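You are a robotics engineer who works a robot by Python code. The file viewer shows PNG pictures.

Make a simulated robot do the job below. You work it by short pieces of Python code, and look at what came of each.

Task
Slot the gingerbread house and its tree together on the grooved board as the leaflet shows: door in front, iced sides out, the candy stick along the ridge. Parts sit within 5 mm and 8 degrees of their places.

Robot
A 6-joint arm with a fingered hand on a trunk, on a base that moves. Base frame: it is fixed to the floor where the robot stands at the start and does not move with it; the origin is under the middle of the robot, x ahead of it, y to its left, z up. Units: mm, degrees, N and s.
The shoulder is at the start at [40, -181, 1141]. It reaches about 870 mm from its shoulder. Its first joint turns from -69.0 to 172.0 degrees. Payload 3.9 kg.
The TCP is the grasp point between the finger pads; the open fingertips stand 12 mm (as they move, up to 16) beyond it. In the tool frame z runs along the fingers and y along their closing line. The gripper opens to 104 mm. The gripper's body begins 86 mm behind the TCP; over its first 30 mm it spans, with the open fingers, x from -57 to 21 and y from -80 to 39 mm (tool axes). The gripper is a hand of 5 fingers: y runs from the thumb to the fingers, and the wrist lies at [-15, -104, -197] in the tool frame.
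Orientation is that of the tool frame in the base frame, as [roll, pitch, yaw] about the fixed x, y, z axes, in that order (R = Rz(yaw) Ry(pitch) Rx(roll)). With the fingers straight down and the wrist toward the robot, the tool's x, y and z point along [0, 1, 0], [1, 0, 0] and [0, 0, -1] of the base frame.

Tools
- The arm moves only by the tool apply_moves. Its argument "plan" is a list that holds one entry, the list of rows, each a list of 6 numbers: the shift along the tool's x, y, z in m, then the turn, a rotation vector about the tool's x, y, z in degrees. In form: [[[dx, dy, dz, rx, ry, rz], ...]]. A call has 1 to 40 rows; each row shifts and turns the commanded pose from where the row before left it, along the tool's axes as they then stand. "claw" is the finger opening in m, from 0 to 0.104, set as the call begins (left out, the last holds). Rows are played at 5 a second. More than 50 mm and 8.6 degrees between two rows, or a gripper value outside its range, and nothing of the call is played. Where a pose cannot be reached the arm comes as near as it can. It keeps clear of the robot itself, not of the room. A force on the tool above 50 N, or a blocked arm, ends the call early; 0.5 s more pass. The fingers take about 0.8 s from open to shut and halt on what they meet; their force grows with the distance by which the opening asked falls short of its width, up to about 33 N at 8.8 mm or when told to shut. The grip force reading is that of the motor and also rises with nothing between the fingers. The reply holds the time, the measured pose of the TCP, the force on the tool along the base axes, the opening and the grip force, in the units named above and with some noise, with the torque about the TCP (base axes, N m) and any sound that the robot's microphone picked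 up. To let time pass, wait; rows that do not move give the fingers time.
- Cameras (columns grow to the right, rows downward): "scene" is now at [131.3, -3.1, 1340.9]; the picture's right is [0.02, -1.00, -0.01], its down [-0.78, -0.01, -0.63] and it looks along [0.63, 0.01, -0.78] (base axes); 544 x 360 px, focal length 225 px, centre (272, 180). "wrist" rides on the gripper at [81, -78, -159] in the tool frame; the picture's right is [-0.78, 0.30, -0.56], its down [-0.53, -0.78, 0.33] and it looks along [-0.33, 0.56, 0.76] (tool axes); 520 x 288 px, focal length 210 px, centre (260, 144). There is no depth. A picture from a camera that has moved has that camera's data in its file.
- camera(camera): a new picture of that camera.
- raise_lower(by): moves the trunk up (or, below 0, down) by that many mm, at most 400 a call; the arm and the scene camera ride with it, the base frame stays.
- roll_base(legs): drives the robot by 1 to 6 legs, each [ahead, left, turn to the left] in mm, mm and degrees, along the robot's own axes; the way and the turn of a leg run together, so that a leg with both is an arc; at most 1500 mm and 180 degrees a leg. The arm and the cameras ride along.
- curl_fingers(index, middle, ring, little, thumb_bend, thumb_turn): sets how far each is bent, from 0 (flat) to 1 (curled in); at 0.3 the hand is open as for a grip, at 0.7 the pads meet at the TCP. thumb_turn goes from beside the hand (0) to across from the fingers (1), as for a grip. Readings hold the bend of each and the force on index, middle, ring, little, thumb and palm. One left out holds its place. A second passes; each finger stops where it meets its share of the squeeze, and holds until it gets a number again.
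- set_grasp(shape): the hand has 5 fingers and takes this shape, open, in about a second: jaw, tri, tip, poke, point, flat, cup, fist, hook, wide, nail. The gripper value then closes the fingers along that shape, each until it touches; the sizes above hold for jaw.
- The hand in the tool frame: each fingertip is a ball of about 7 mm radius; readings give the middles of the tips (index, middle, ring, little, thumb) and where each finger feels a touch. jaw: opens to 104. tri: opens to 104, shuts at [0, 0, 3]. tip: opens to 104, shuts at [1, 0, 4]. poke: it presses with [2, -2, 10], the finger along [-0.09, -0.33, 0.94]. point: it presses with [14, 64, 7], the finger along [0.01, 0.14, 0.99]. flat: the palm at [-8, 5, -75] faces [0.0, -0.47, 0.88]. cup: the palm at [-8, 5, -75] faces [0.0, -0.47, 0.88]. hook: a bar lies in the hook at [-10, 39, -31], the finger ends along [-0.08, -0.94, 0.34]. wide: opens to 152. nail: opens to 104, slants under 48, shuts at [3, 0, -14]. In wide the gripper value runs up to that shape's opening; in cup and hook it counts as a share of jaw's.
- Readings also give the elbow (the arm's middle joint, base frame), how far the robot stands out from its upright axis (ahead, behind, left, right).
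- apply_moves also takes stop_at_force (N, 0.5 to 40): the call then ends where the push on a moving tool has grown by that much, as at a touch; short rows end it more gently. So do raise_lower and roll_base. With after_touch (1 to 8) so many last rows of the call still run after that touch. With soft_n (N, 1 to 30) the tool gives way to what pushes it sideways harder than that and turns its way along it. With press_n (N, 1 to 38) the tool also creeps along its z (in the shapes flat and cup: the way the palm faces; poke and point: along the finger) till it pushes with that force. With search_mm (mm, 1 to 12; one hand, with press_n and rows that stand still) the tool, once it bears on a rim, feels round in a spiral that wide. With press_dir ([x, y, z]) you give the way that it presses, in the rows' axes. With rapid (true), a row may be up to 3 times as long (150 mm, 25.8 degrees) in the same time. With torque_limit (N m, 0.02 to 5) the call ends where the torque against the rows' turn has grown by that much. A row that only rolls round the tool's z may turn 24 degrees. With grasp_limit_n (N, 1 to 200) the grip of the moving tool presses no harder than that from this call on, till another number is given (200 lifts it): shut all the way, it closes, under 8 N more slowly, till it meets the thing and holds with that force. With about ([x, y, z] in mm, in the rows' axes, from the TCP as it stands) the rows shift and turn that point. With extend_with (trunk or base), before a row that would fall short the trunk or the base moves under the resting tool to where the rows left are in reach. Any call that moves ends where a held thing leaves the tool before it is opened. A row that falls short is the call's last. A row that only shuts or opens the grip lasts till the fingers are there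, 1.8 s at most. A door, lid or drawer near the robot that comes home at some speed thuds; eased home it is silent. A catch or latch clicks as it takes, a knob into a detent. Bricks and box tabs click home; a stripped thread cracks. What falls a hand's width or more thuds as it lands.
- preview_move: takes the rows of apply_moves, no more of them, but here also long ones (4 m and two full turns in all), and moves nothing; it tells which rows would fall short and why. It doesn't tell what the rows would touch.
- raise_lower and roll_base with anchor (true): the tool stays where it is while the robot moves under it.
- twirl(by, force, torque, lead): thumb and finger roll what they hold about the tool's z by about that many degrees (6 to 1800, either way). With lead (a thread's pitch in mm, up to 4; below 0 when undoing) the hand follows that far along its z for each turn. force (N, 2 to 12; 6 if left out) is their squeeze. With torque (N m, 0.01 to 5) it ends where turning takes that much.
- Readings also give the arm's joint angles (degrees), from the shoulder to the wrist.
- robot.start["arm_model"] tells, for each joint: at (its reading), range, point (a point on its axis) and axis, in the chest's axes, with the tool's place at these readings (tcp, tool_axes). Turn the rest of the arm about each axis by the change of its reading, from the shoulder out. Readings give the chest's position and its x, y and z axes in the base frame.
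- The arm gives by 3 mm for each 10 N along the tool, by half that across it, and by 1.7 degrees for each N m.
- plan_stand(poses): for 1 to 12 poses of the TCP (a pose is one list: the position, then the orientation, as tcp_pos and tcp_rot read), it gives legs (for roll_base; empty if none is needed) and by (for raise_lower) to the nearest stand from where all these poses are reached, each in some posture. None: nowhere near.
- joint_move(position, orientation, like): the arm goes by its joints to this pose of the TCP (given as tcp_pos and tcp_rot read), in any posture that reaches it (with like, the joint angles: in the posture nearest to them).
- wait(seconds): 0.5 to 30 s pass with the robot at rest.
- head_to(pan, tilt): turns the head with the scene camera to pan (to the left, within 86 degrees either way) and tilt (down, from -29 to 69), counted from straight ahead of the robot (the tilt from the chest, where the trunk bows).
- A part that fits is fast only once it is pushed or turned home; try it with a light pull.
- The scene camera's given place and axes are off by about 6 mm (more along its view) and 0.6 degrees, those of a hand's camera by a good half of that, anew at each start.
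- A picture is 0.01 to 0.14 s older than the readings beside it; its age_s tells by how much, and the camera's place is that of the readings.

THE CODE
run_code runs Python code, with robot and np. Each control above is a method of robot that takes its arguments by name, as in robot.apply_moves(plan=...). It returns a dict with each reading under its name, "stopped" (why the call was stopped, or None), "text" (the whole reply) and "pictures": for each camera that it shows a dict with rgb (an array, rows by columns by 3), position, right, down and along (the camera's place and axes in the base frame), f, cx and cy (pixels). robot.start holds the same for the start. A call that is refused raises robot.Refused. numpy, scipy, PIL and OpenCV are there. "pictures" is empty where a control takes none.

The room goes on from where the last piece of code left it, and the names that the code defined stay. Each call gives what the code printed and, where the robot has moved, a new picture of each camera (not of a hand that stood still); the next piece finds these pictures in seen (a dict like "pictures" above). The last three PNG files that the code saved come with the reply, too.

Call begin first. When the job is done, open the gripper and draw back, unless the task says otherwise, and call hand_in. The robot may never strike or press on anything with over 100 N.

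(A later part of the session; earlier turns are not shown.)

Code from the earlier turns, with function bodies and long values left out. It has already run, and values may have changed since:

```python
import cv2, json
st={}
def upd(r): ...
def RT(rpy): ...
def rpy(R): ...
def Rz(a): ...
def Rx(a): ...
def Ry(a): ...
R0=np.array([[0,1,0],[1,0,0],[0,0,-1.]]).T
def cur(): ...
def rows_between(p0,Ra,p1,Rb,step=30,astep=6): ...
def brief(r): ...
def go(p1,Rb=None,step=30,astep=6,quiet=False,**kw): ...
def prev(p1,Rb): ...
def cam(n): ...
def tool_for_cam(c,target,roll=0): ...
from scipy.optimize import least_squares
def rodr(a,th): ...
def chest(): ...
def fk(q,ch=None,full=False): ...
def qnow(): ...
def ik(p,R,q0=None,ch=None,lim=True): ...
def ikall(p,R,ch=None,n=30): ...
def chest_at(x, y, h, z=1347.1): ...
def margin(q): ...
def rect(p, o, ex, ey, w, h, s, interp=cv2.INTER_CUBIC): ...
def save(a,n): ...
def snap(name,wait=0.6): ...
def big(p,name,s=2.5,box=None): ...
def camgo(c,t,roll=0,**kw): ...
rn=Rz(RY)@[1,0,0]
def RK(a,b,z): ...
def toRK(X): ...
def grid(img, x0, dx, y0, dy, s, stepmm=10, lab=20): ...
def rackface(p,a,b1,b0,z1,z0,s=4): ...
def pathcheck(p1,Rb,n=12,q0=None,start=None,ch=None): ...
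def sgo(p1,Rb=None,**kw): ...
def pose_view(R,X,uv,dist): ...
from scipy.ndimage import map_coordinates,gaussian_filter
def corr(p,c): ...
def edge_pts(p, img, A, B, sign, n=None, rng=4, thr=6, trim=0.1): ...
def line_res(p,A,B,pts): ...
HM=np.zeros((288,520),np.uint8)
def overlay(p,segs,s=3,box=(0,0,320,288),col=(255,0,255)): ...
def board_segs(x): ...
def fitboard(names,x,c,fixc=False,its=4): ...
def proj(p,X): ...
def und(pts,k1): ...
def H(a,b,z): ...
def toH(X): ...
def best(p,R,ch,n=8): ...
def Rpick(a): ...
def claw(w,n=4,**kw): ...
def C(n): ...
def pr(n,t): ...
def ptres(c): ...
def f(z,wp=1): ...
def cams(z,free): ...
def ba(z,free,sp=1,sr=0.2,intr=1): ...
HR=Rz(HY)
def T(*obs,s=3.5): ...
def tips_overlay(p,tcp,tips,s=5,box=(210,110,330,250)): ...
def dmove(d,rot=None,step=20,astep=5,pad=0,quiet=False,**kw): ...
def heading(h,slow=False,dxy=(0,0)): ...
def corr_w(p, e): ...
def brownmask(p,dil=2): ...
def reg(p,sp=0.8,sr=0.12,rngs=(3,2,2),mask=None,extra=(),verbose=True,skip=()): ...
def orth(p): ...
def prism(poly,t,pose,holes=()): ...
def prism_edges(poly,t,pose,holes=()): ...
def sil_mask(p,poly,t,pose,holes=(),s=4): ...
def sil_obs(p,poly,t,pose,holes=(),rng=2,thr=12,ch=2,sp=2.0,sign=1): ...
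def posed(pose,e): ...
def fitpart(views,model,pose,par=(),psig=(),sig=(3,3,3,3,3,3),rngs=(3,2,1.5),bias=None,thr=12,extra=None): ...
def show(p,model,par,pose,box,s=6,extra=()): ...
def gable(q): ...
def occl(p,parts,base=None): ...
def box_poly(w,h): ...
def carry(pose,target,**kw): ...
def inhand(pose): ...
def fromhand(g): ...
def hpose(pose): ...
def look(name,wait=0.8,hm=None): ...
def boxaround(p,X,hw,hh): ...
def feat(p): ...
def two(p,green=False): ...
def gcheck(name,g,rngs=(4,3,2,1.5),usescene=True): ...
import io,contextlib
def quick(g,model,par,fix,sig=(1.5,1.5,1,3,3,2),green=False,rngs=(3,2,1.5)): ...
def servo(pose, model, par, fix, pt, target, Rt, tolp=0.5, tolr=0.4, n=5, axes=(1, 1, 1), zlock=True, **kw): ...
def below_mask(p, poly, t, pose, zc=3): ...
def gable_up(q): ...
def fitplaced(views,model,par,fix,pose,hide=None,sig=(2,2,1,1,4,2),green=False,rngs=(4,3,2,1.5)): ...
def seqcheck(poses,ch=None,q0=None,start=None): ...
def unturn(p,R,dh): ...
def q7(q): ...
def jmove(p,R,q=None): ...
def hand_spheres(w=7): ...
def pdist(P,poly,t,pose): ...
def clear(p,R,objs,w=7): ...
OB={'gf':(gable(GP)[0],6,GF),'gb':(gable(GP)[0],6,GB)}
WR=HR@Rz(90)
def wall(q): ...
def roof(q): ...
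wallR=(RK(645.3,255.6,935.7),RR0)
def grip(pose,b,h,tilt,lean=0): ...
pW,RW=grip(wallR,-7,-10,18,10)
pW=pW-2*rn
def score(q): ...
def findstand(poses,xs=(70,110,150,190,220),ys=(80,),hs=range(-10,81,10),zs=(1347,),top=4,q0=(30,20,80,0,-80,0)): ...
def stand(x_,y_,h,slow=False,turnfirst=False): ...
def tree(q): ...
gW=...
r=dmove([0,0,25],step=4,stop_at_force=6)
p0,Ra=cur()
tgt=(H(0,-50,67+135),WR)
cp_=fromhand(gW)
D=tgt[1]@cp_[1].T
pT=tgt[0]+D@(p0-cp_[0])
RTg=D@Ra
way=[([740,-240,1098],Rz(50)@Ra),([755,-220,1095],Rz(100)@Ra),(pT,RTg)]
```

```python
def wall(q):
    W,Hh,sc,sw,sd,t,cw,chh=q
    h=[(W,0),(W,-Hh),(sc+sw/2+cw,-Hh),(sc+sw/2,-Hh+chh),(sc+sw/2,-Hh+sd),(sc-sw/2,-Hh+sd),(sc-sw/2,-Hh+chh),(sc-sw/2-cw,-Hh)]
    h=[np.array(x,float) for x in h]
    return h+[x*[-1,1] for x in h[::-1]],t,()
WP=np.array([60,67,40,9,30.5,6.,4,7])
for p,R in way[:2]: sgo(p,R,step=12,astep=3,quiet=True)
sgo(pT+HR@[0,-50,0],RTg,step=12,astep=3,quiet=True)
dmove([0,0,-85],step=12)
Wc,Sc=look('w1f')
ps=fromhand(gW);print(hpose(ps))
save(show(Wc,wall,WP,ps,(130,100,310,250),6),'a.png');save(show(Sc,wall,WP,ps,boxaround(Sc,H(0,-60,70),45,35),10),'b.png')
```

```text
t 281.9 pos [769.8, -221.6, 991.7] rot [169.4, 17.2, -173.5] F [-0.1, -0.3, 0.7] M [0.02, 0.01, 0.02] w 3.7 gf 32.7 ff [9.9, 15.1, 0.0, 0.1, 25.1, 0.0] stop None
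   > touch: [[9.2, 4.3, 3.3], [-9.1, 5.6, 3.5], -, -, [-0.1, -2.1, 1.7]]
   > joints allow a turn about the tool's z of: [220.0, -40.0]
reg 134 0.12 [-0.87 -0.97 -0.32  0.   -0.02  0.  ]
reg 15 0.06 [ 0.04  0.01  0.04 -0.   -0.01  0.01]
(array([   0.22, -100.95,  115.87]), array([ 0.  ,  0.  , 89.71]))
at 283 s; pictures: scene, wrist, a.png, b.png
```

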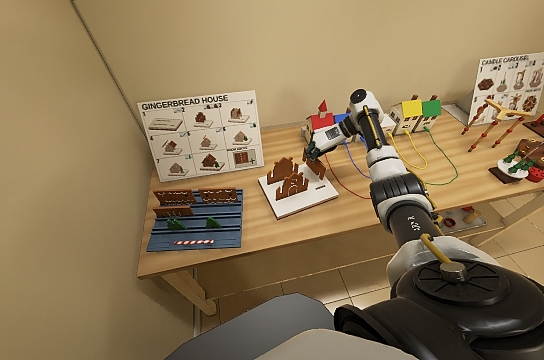

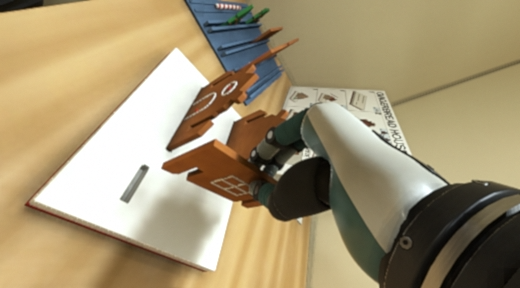

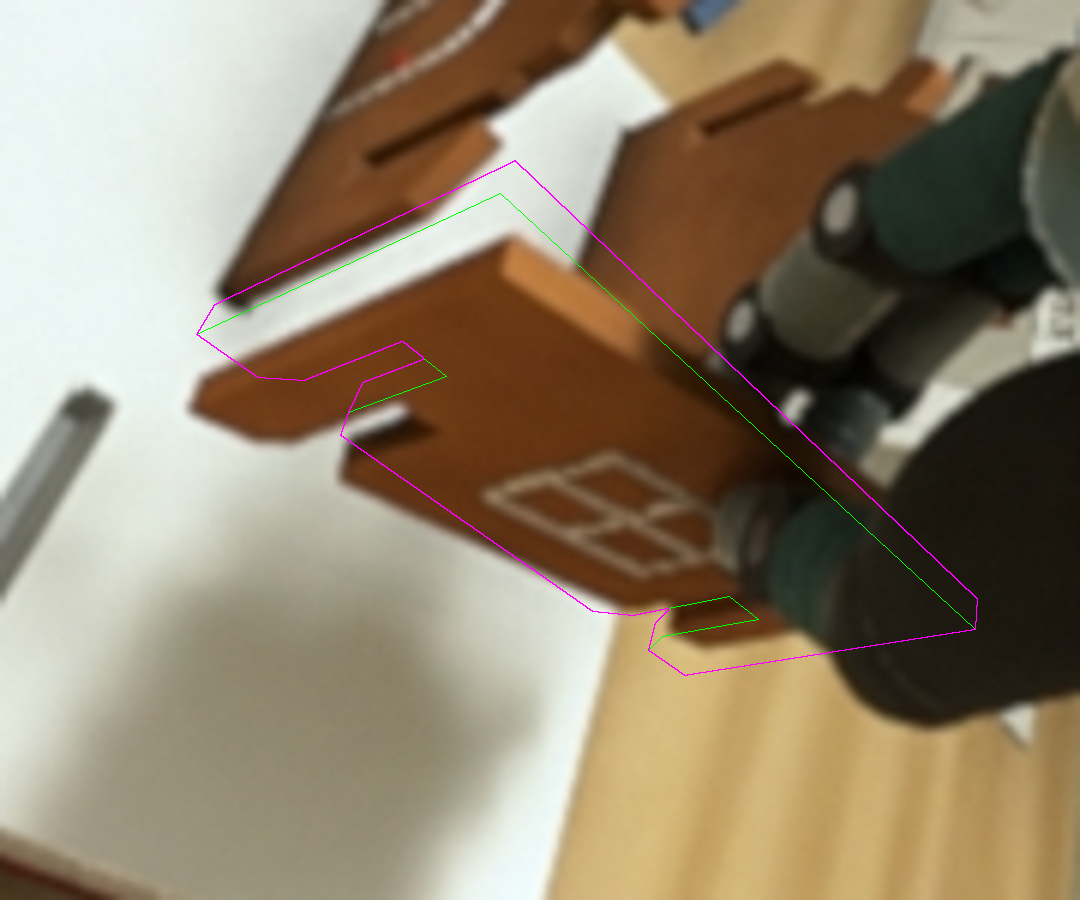

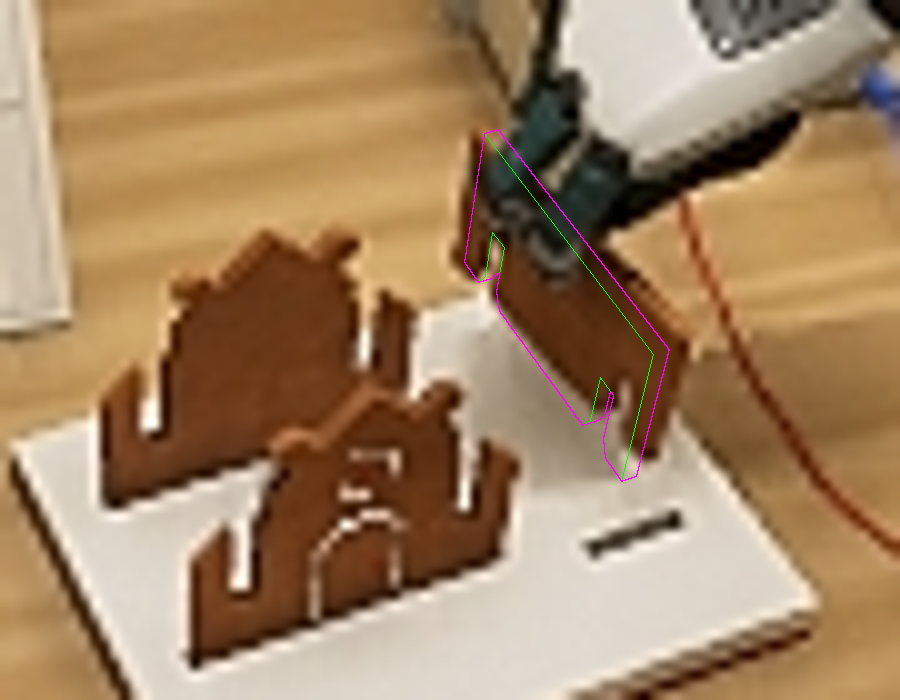

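```python
def ptfit(pose,obs,sig=(3,3,3,10,10,10)):
    def f(z):
        o,R=posed(pose,z)
        return np.concatenate([proj(p,o+R@np.array(X,float))-np.array(uv) for p,X,uv in obs]+[z/np.array(sig)*0.7])
    s=least_squares(f,np.zeros(6));print('ptfit',s.x,np.abs(s.fun[:-6]).max());return posed(pose,s.x)
def placed(): return list(OB.values())
def maskothers(p,dil=2):
    q=dict(p);m=q['mask'].copy()
    for poly,t,pose in placed(): m|=cv2.dilate(sil_mask(p,poly,t,pose,s=1),np.ones((2*dil+1,2*dil+1),np.uint8))
    q['mask']=m;return q
u6=lambda a,b:(130+a/6,100+b/6)
ps=ptfit(ps,[(Wc,(-3,60,0),u6(500,267)),(Wc,(-3,60,-67),u6(191,409)),(Wc,(-3,-60,-67),u6(703,647))])
ps,WP=fitpart(two(maskothers(Wc))+two(maskothers(Sc)),wall,ps,WP,[.5,2,.3,.5,2,.1,2,3],sig=(2,2,2,3,3,3),rngs=(3,2,1.5,1.5))
print(hpose(ps),inhand(ps)[0],rpy(gW[1].T@inhand(ps)[1]))
save(show(Wc,wall,WP,ps,(130,100,310,250),6),'a.png');save(show(Sc,wall,WP,ps,boxaround(Sc,H(0,-60,70),45,35),10),'b.png')
```

```text
ptfit [ 0.2  -2.93 -0.02 -0.53  1.44  8.6 ] 0.2155993224428414
fit n [65, 1, 8, 3] med 0.06 [-1.29  1.24  1.21  0.33 -0.42  0.5  58.66 66.69 40.09  9.06 30.5   5.98  3.52  5.87]
  sd [1.21 0.93 1.6  0.81 0.91 0.47 0.51 1.41 0.34 0.46 2.   0.1  0.64 1.03]
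(array([   2.09, -102.18,  117.09]), array([-0.08,  1.06, 98.81])) [ 1.83  2.82 -8.26] [-0.08  1.06  9.1 ]
at 283 s; pictures: a.png, b.png
```

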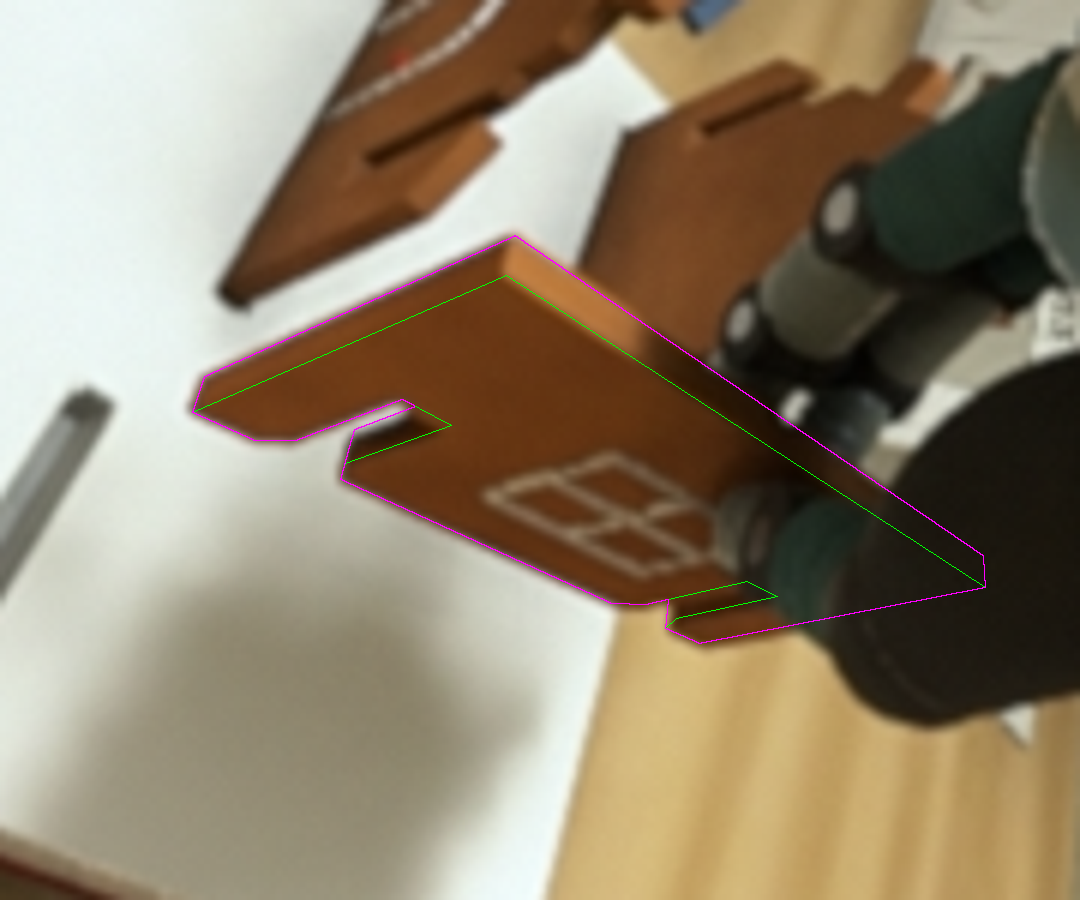

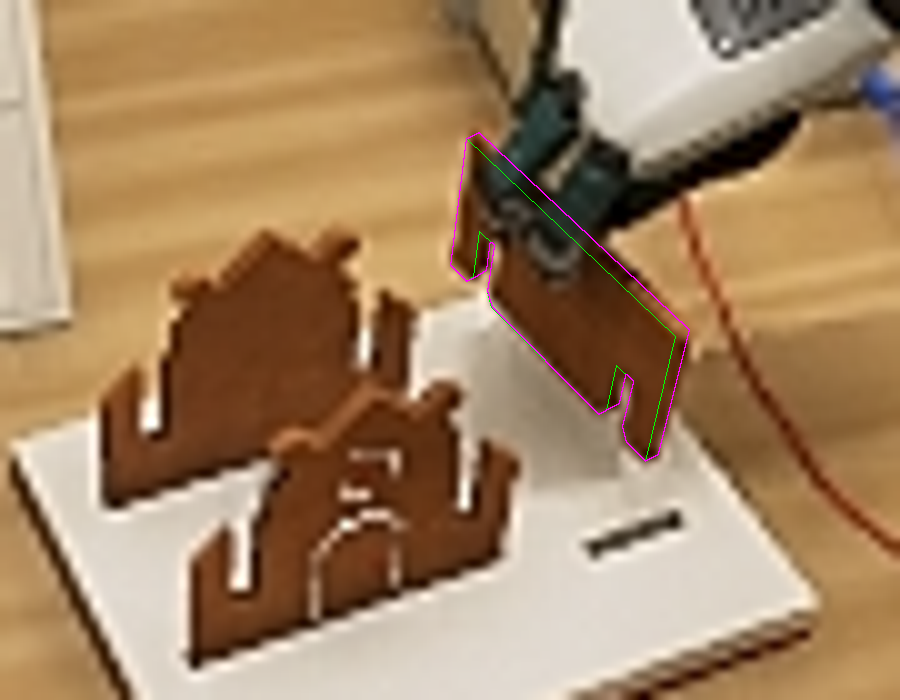

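```python
WP=np.array([59.3,67,40,9,30.5,6.,3.5,6]);WFIX=[.01]*8
def check(name,g,model,par,fix,rngs=(5,4,3,2,1.5),sig=(1.5,1.5,1.5,3,3,3),green=False,scene=True,pic=True,cen=(0,0,-30),extra=()):
    with contextlib.redirect_stdout(io.StringIO()):
        Wc,Sc=look(name,0.6)
    vs=two(maskothers(Wc),green)+(two(maskothers(Sc),green) if scene else [])
    ps,_=fitpart(vs,model,fromhand(g),par,fix,sig=sig,rngs=rngs)
    print(hpose(ps),'tcp',toH(cur()[0]),'ff',st['finger forces'],[st['fingertips'][i] for i in (0,1,4)])
    c_=ps[0]+ps[1]@np.array(cen,float)
    if pic:
        save(show(Wc,model,par,ps,boxaround(Wc,c_,90,70),6,extra),'a.png');save(show(Sc,model,par,ps,boxaround(Sc,c_,42,35),10,extra),'b.png')
    return ps
g=inhand(ps)
r=upd(robot.apply_moves(plan=[[[0]*6]*4],grasp_limit_n=13));brief(r)
carry(fromhand(g),(H(0,-95,67+55),WR),step=5,astep=2)
ps=check('w1g',g,wall,WP,WFIX,rngs=(8,6,4,3,2,1.5))
```

```text
t 284.0 pos [769.8, -221.6, 991.6] rot [169.4, 17.2, -173.5] F [-0.9, 0.1, -0.4] M [-0.02, -0.01, 0.0] w 5.0 gf 13.4 ff [4.8, 5.0, 0.0, 0.0, 9.7, 0.0] stop None
   > mean force: [0.07, -0.16, -0.56]
   > touch: [[9.0, 3.6, 3.1], [-8.6, 4.1, 3.8], -, -, [-1.5, -3.5, 3.3]]
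   > joints allow a turn about the tool's z of: [220.0, -40.0]
t 285.5 pos [764.4, -215.4, 996.3] rot [168.3, 16.7, 177.8] F [-0.2, 0.4, -0.6] M [-0.02, 0.0, -0.01] w 3.6 gf 13.2 ff [5.7, 4.3, 0.0, 0.1, 9.8, 0.1] stop None
   > touch: [[9.4, 5.1, 4.1], [-9.0, 4.5, 3.0], -, -, [-1.1, -2.4, 3.8]]
   > joints allow a turn about the tool's z of: [210.0, -40.0]
fit n [30, 2, 8, 6] med 0.12 [ -1.14   0.5   -0.45  -3.02  -7.09 -11.66  59.3   67.    40.     9.    30.5    6.     3.5    6.  ]
  sd [0.94 0.67 0.65 0.76 0.9  0.51 0.01 0.01 0.01 0.01 0.01 0.01 0.01 0.01]
(array([ -2.62, -95.77, 121.49]), array([-2.09, -7.39, 78.87])) tcp [  1.78 -96.6  114.17] ff [5.6, 4.1, 0.0, 0.1, 9.8, 0.1] [[9.3, 8.8, 4.0], [-8.8, 9.5, 5.2], [0.1, -8.8, 2.6]]
at 286 s; pictures: scene, wrist, a.png, b.png
```

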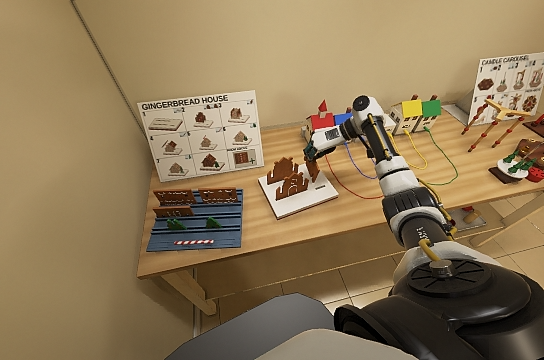

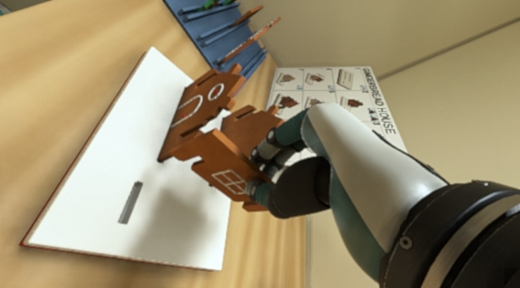

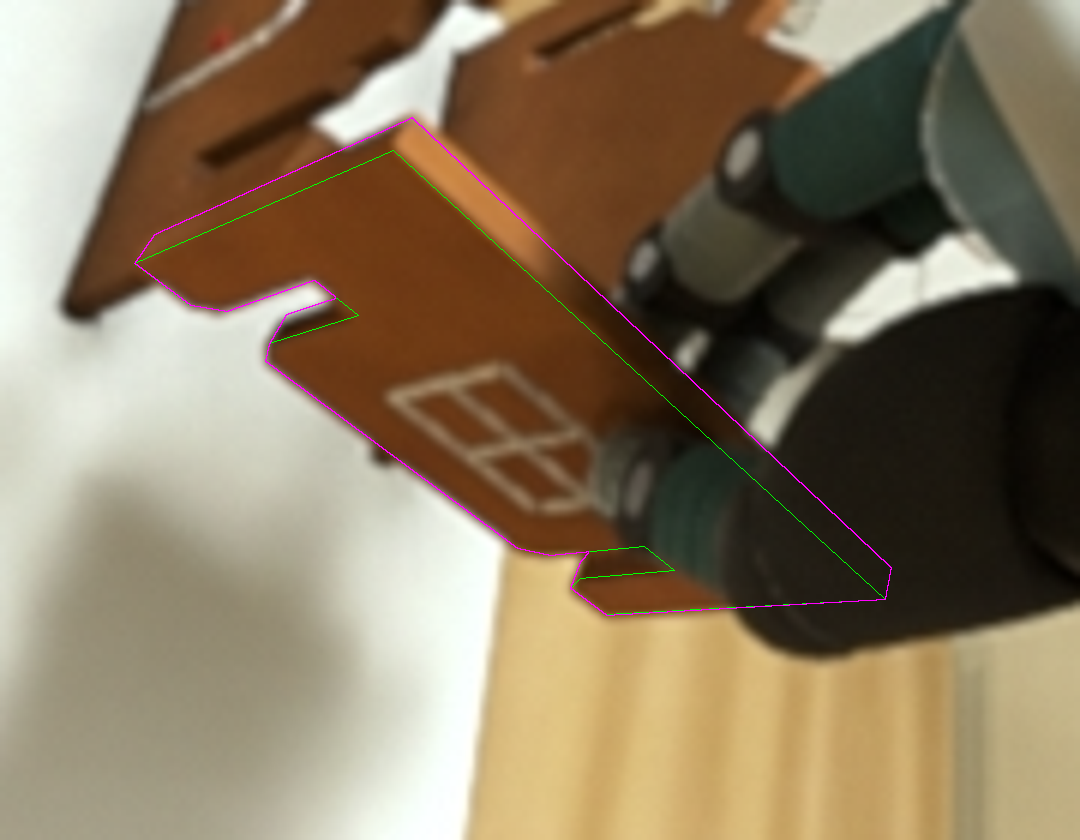

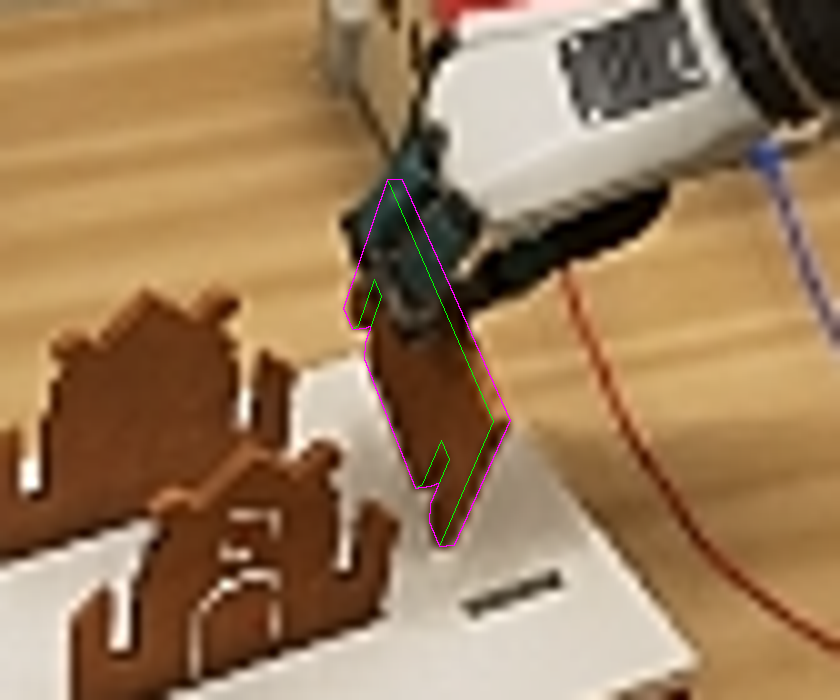

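```python
g=inhand(ps)
carry(ps,(H(0,-100,67+50),WR),step=4,astep=2,quiet=True)
for i in range(3):
    ps=check('w1h',g,wall,WP,WFIX,rngs=(6,4,3,2,1.5),pic=(i==2));g2=inhand(ps);print('   in hand',g2[0],rpy(R0@g2[1]));g=g2
    if i<2: dmove([0,0,-8 if i==0 else 8],step=3,quiet=True)
tp=(H(0,-43.9,67),WR);Rr=tp[1]@g[1].T;pp=tp[0]-Rr@g[0]
print([clear(pp+[0,0,z],Rr,OB,14) for z in (0,4,8,12,20)])
```

```text
fit n [50, 0, 8, 6] med 0.06 [-0.13  0.61  1.13 -0.97  0.65 -0.8  59.3  67.   40.    9.   30.5   6.    3.5   6.  ]
  sd [0.55 0.67 0.64 0.81 0.33 0.44 0.01 0.01 0.01 0.01 0.01 0.01 0.01 0.01]
(array([ -0.5 , -99.71, 118.11]), array([-1.16,  0.66, 88.85])) tcp [   4.34 -100.51  109.57] ff [5.9, 4.1, 0.1, 0.0, 9.9, 0.1] [[9.3, 8.8, 4.0], [-8.8, 9.5, 5.2], [-0.2, -7.9, 2.1]]
   in hand [ 2.49  1.52 -9.41] [13.53  5.1  -1.61]
fit n [52, 0, 8, 5] med 0.06 [-0.47  0.15 -1.64  0.01  0.15 -0.2  59.3  67.   40.    9.   30.5   6.    3.5   6.  ]
  sd [0.59 0.68 0.69 0.77 0.32 0.43 0.01 0.01 0.01 0.01 0.01 0.01 0.01 0.01]
(array([  -1.22, -101.2 ,  110.08]), array([-1.15,  0.81, 88.64])) tcp [   3.75 -101.52  103.17] ff [6.4, 3.8, 0.1, 0.0, 10.1, 0.1] [[9.3, 8.8, 4.0], [-8.2, 10.1, 4.2], [1.3, -7.6, 2.5]]
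   in hand [ 3.03  0.93 -7.9 ] [13.52  5.3  -1.77]
fit n [50, 0, 7, 6] med 0.05 [ 0.74  1.01  1.36  0.21 -0.17  0.12 59.3  67.   40.    9.   30.5   6.    3.5   6.  ]
  sd [0.6  0.71 0.71 0.84 0.34 0.46 0.01 0.01 0.01 0.01 0.01 0.01 0.01 0.01]
(array([ -0.49, -99.71, 118.5 ]), array([-0.93,  0.63, 88.77])) tcp [   5.5  -100.82  110.27] ff [6.4, 3.7, 0.1, 0.0, 10.2, 0.0] [[9.3, 8.8, 4.0], [-8.2, 10.1, 4.2], [1.3, -7.6, 2.5]]
   in hand [ 3.68  1.83 -9.38] [13.74  5.1  -1.69]
[{'gf': (7.9, 'index'), 'gb': (-2.1, 'little')}, {'gf': (8.7, 'index'), 'gb': (1.9, 'little')}, {'gf': (9.6, 'index'), 'gb': (4.4, 'ring')}, {'gf': (10.4, 'index'), 'gb': (5.5, 'ring')}, {'gf': (12.0, 'index'), 'gb': (10.1, 'ring')}]
at 292 s; pictures: scene, wrist, a.png, b.png
```

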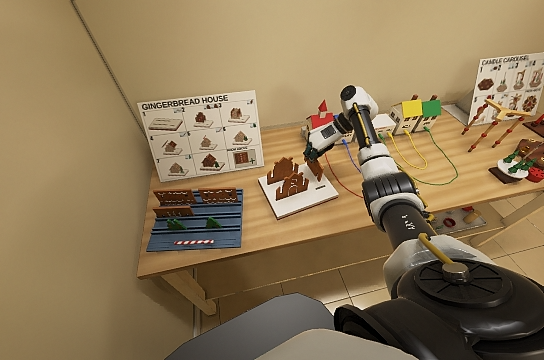

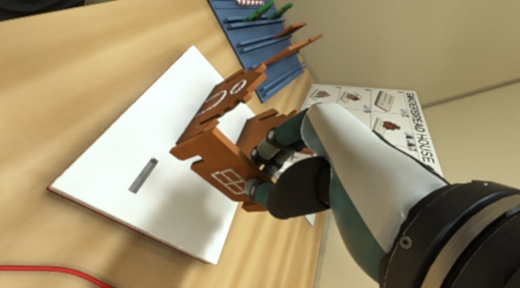

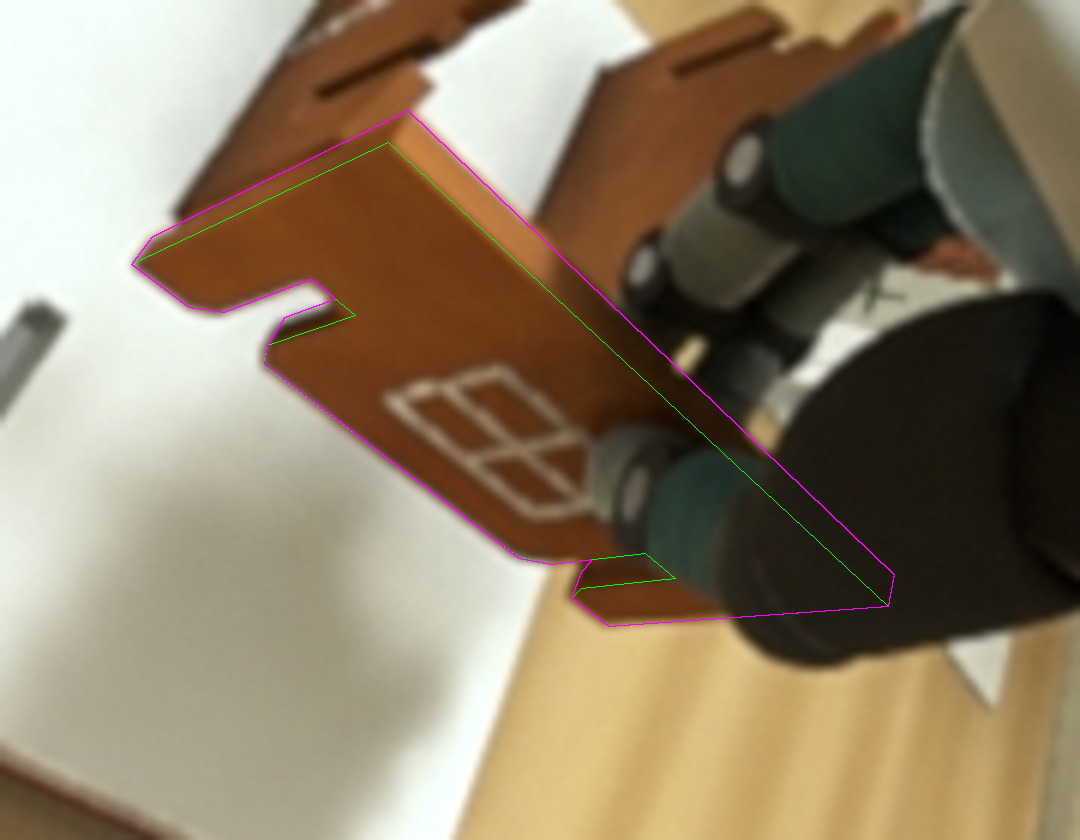

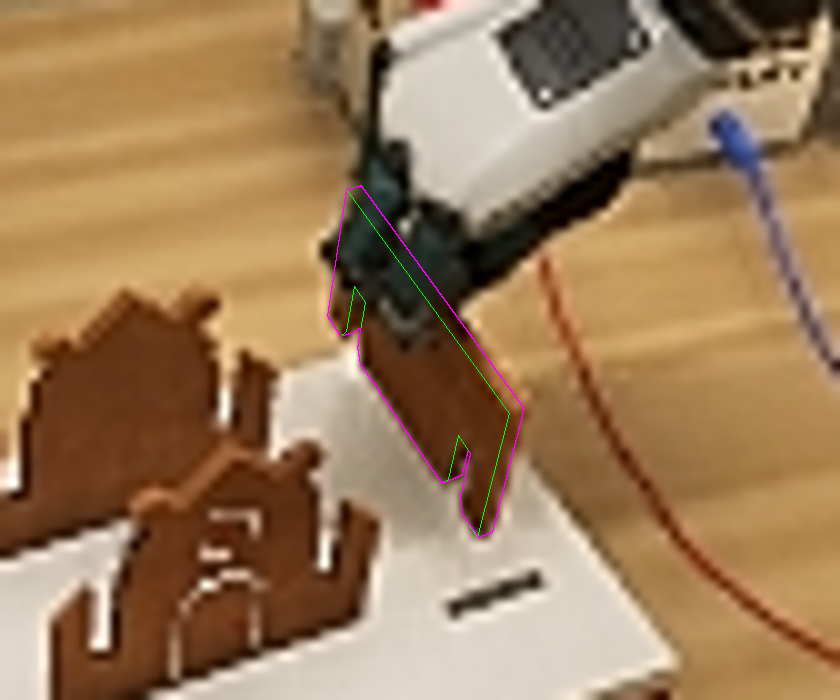

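```python
def ridge_pts(p,A,B,rng=2.5,sp=2.5,thr=10):
    img=p['rgb'][...,2].astype(float);a,b=proj(p,A),proj(p,B);L=np.linalg.norm(b-a);d=(b-a)/L;nn=np.array([-d[1],d[0]]);out=[]
    n=max(1,int(L/sp));ss=np.arange(-rng-1.5,rng+1.51,0.25)
    for t in (np.arange(n)+0.5)/n:
        c_=proj(p,A+(B-A)*t)
        if not(4<c_[0]<img.shape[1]-4 and 4<c_[1]<img.shape[0]-4) or p['hmask'][int(c_[1]),int(c_[0])]:continue
        P=c_+ss[:,None]*nn;pr_=map_coordinates(img,[P[:,1]-.5,P[:,0]-.5],order=1)
        g_=pr_[6:-6]-np.maximum(pr_[:-12],pr_[12:]);k=g_.argmax()
        if g_[k]<thr or k==0 or k==len(g_)-1:continue
        w=np.maximum(pr_[k+2:k+11]-pr_[k+2:k+11].min(),0);out.append(c_+nn*(w*ss[k+2:k+11]).sum()/w.sum())
    return np.array(out)
def winsegs(q):
    w,h0,h1=q;hm=(h0+h1)/2;a=-3.8
    L=[((w-2,h0),(2,h0)),((-2,h0),(-w+2,h0)),((w-2,h1),(2,h1)),((-2,h1),(-w+2,h1)),((w-2,hm),(2,hm)),((-2,hm),(-w+2,hm))]
    for b in (w,0,-w):L+=[((b,h0-3),(b,hm+3)),((b,hm-3),(b,h1+3))]
    return [(np.array([a,*A]),np.array([a,*B])) for A,B in L]
def fit2(views,rv,segs,model,par,pose,sig,rngs=(3,2,1.5),verbose=True):
    poly,t,holes=model(par);z=np.zeros(6);sg=np.array(sig,float)
    for rg in rngs:
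        ps=posed(pose,z);ob=[sil_obs(p,poly,t,ps,holes,rng=rg) for p in views]
        ro=[(A,B,ridge_pts(rv,ps[0]+ps[1]@A,ps[0]+ps[1]@B,min(rg,2))) for A,B in segs] if rg<=3 else [];ro=[o for o in ro if len(o[2])]
        def f(z):
            ps=posed(pose,z);E=prism_edges(poly,t,ps,holes)
            return np.concatenate([line_res(p,*E[k],pts) for p,o in zip(views,ob) for k,pts in o]+[line_res(rv,ps[0]+ps[1]@A,ps[0]+ps[1]@B,pts) for A,B,pts in ro]+[z/sg*0.5])
        s=least_squares(f,z,loss='cauchy',f_scale=0.5);z=s.x
    if verbose:print('fit n',[sum(len(x[1]) for x in o) for o in ob],sum(len(o[2]) for o in ro),'med',round(np.median(np.abs(s.fun)),2),z,'sd',np.sqrt(np.diag(np.linalg.inv(s.jac.T@s.jac)))*0.5)
    return posed(pose,z)
def gable_segs():
    return []
def check(name,g,model,par,segs=(),rngs=(4,3,2,1.5),sig=(1.2,1.2,1.2,2,2,2),green=False,scene=True,pic=True,cen=(0,0,-30),extra=()):
    with contextlib.redirect_stdout(io.StringIO()):
        Wc,Sc=look(name,0.6)
    Wc['hmask']=Wc['mask'];LAST[:]=[Wc,Sc]
    vs=two(maskothers(Wc),green)+(two(maskothers(Sc),green) if scene else [])
    ps=fit2(vs,Wc,segs,model,par,fromhand(g),sig,rngs)
    print('   ',hpose(ps),'tcp',toH(cur()[0]),'ff',st['finger forces'])
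    c_=ps[0]+ps[1]@np.array(cen,float)
    if pic:
        ex=list(extra)+[(ps[0]+ps[1]@A,ps[0]+ps[1]@B) for A,B in segs]
        save(show(Wc,model,par,ps,boxaround(Wc,c_,90,70),6,ex),'a.png');save(show(Sc,model,par,ps,boxaround(Sc,c_,42,35),10,extra),'b.png')
    return ps
LAST=[]
Wc=reg(C('w1h'),mask=HM);Wc['hmask']=HM
wq=np.array([18.2,-21.3,-49.7])
for it in range(2):
    ro=[ridge_pts(Wc,ps[0]+ps[1]@A,ps[0]+ps[1]@B) for A,B in winsegs(wq)]
    s=least_squares(lambda q:np.concatenate([line_res(Wc,ps[0]+ps[1]@A,ps[0]+ps[1]@B,o) for (A,B),o in zip(winsegs(q),ro) if len(o)]),wq,loss='cauchy',f_scale=.5);wq=s.x;print(wq,len(s.fun),np.median(np.abs(s.fun)))
WS=winsegs(wq)
def gedges():
    E=[]
    for k in('gf','gb'):
        F,B=prism(*OB[k])[0];E+=[(F[i],F[(i+1)%len(F)]) for i in range(len(F))]
    return E
carry(ps,(H(0,-100,67+88),WR),step=8,quiet=True)
carry(fromhand(g),(H(0,-43.9,67+88),WR),step=6,quiet=True,stop_at_force=2)
ps=check('w1i',g,wall,WP,WS,extra=gedges())
```

```text
reg 109 0.08 [-0.35 -0.19  0.79 -0.3  -0.16  0.1 ]
[ 17.43 -20.98 -48.58] 21 0.12750024532951365
[ 17.52 -20.99 -48.69] 20 0.07337407064187818
fit n [11, 7, 4, 3] 19 med 0.06 [ 0.08 -0.05  0.78  1.02  0.78 -0.05] sd [0.54 0.73 0.72 0.87 0.33 0.64]
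    (array([  0.43, -42.18, 155.6 ]), array([ 1.1 ,  0.97, 90.16])) tcp [  6.24 -43.15 146.47] ff [6.7, 3.2, 0.0, 0.0, 9.9, 0.0]
at 297 s; pictures: scene, wrist, a.png, b.png
```

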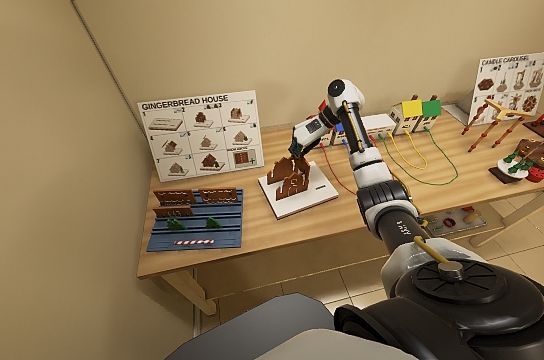

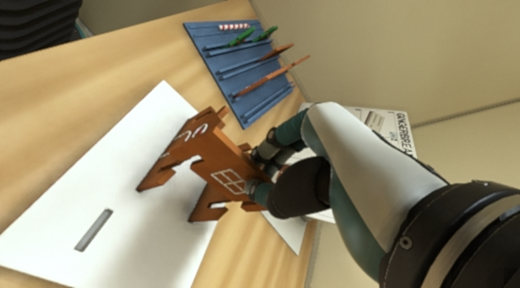

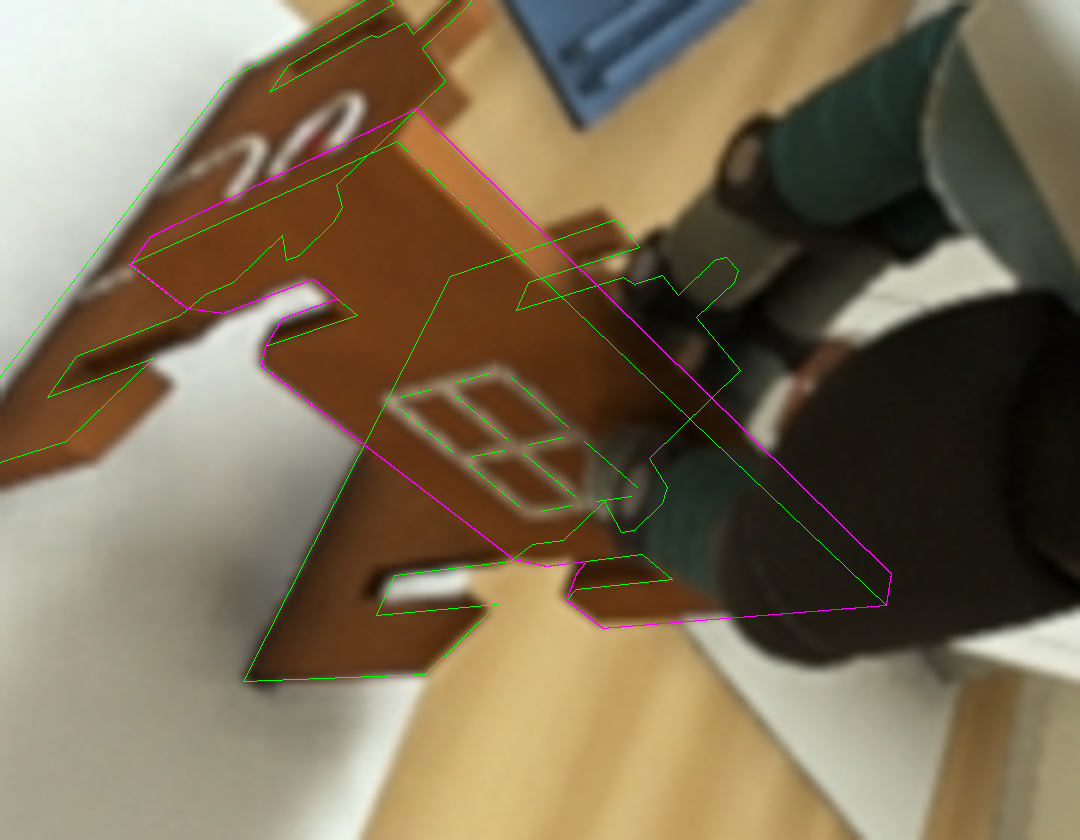

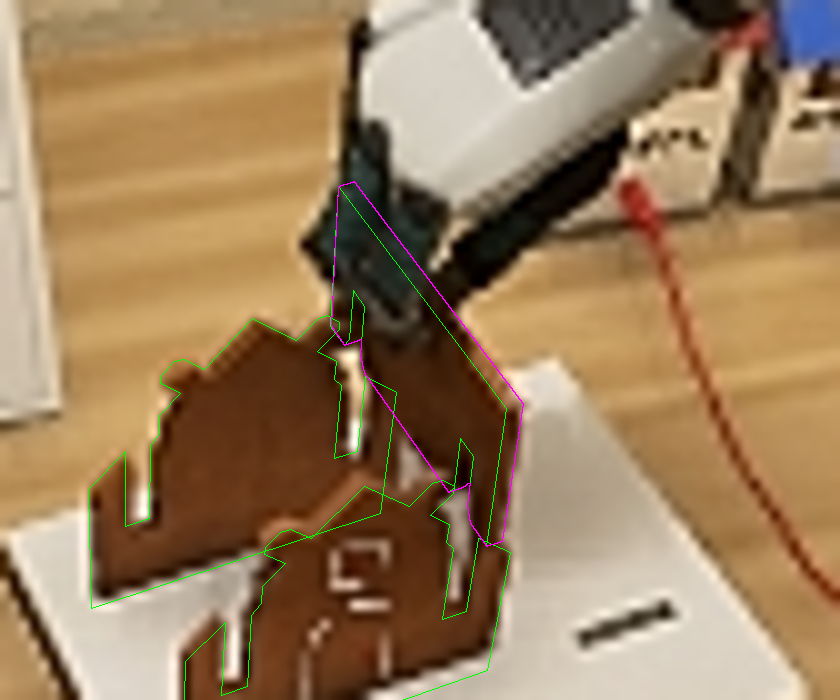

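```python
g=inhand(ps)
carry(ps,(H(0,-43.6,67+78),WR),step=3,astep=1,quiet=True,stop_at_force=2)
ps=check('w1j',g,wall,WP,WS,pic=False);g=inhand(ps)
foot=toH(ps[0]+ps[1]@[0,0,-67]);print('foot',foot,hpose(ps))
if abs(foot[1]+43.6)<1.2 and abs(hpose(ps)[1][2]-90)<1:
    r=dmove([0,0,-36],step=2.5,stop_at_force=2)
    ps=check('w1k',g,wall,WP,WS,extra=gedges());print('foot',toH(ps[0]+ps[1]@[0,0,-67]))
```

```text
fit n [12, 5, 4, 1] 19 med 0.09 [-0.78 -0.77  0.66  0.2   0.09  0.21] sd [0.67 0.87 0.85 0.92 0.35 0.71]
    (array([ -0.22, -43.84, 143.66]), array([ 0.15, -0.43, 89.73])) tcp [  5.   -43.84 133.97] ff [6.8, 3.2, 0.0, 0.1, 10.0, 0.1]
foot [ -0.39 -43.33  76.66] (array([ -0.22, -43.84, 143.66]), array([ 0.15, -0.43, 89.73]))
t 302.3 pos [758.2, -163.6, 983.8] rot [174.0, 14.9, -168.9] F [1.0, -0.4, 0.5] M [0.0, -0.04, -0.01] w 4.1 gf 12.6 ff [6.5, 3.5, 0.1, 0.0, 10.3, 0.1] stop None
   > touch: [[9.8, 5.4, 2.3], [-9.8, 3.4, 4.2], -, -, [0.0, -3.6, 2.4]]
   > joints allow a turn about the tool's z of: [220.0, -20.0]
fit n [10, 0, 2, 0] 19 med 0.09 [-0.05  1.18 -1.77 -0.31  0.68  0.61] sd [0.78 1.12 1.1  1.23 0.42 0.82]
    (array([ -1.33, -44.6 , 109.59]), array([-0.17,  0.25, 90.34])) tcp [  5.08 -44.57 101.67] ff [6.5, 3.5, 0.0, 0.0, 10.2, 0.0]
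foot [ -1.14 -44.89  42.59]
at 303 s; pictures: scene, wrist, a.png, b.png
```

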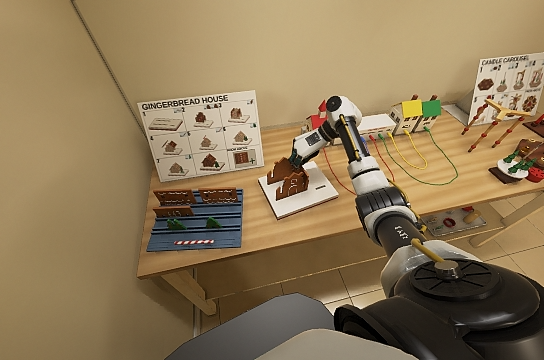

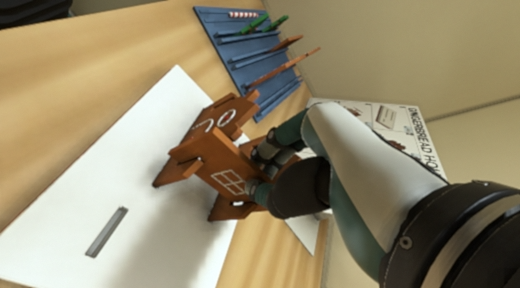

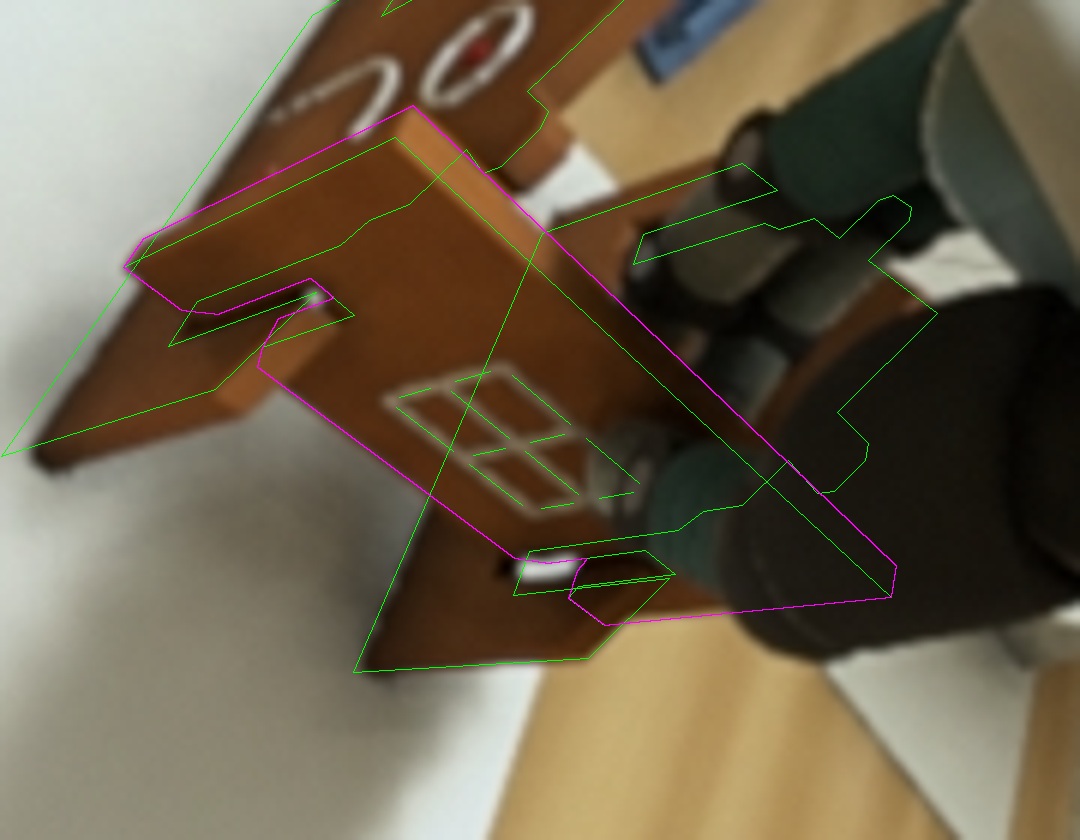

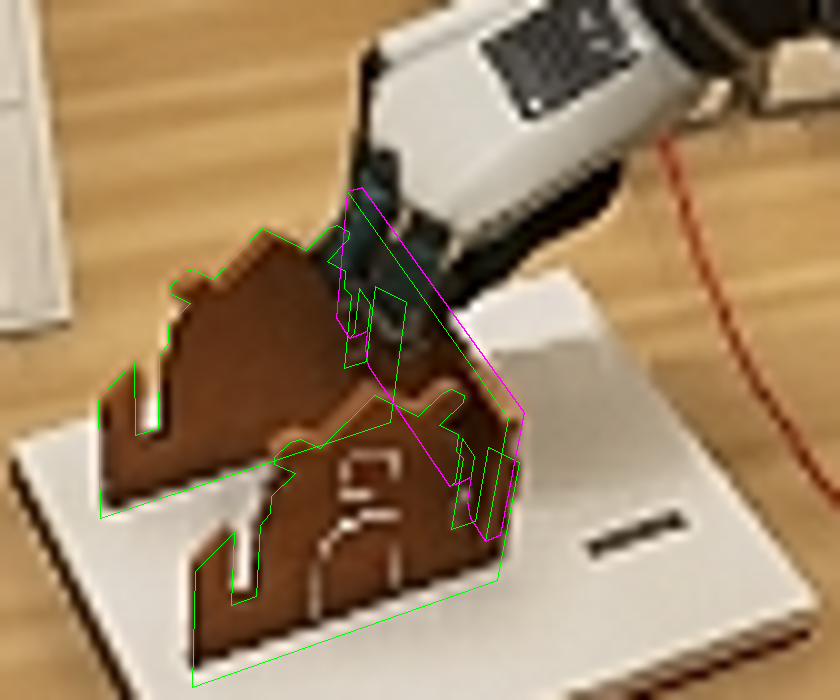

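```python
g=inhand(ps)
r=dmove(HR@[0.6,0.7,-18],step=2,stop_at_force=2)
ps=check('w1l',g,wall,WP,WS,pic=False);foot=toH(ps[0]+ps[1]@[0,0,-67]);print('foot',foot)
if not r['stopped']:
    r=dmove([0,0,-(toH(cur()[0])[2]-67)],step=2,stop_at_force=2)
    ps=check('w1m',g,wall,WP,WS,extra=gedges());print('foot',toH(ps[0]+ps[1]@[0,0,-67]),clear(*cur(),OB,14))
```

```text
t 306.1 pos [760.8, -163.5, 963.5] rot [174.0, 15.0, -168.9] F [-0.4, -0.7, -0.4] M [-0.01, 0.0, 0.03] w 4.1 gf 13.2 ff [6.7, 3.5, 0.0, 0.0, 10.3, 0.0] stop None
   > touch: [[9.5, 5.4, 2.8], [-9.4, 3.6, 3.7], -, -, [0.9, -2.6, 3.0]]
   > joints allow a turn about the tool's z of: [230.0, -30.0]
fit n [19, 0, 0, 0] 19 med 0.1 [ 0.88  0.16  0.42  0.41 -0.02 -0.03] sd [0.71 0.79 0.92 0.83 0.35 0.66]
    (array([  1.06, -44.18,  89.6 ]), array([ 0.24,  0.23, 90.31])) tcp [  7.64 -45.02  81.27] ff [6.7, 3.6, 0.0, 0.0, 10.2, 0.1]
foot [  0.78 -44.45  22.6 ]
t 308.8 pos [759.8, -162.5, 949.5] rot [174.0, 15.0, -168.9] F [-0.7, 0.8, -1.1] M [-0.03, 0.0, 0.02] w 4.1 gf 13.3 ff [6.7, 3.4, 0.0, 0.0, 10.3, 0.0] stop None
   > touch: [[8.6, 4.8, 2.9], [-9.4, 4.5, 3.7], -, -, [0.9, -1.7, 3.1]]
   > joints allow a turn about the tool's z of: [240.0, -60.0]
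fit n [13, 0, 0, 0] 19 med 0.08 [ 0.52 -0.27  0.33  0.08 -0.12  0.33] sd [0.63 0.72 0.82 0.8  0.41 0.62]
    (array([  0.25, -43.6 ,  75.32]), array([ 0.01,  0.13, 90.67])) tcp [  6.38 -44.09  67.07] ff [6.7, 3.7, 0.1, 0.0, 10.3, 0.0]
foot [  0.23 -43.75   8.32] {'gf': (9.6, 'index'), 'gb': (4.7, 'ring')}
at 310 s; pictures: scene, wrist, a.png, b.png
```

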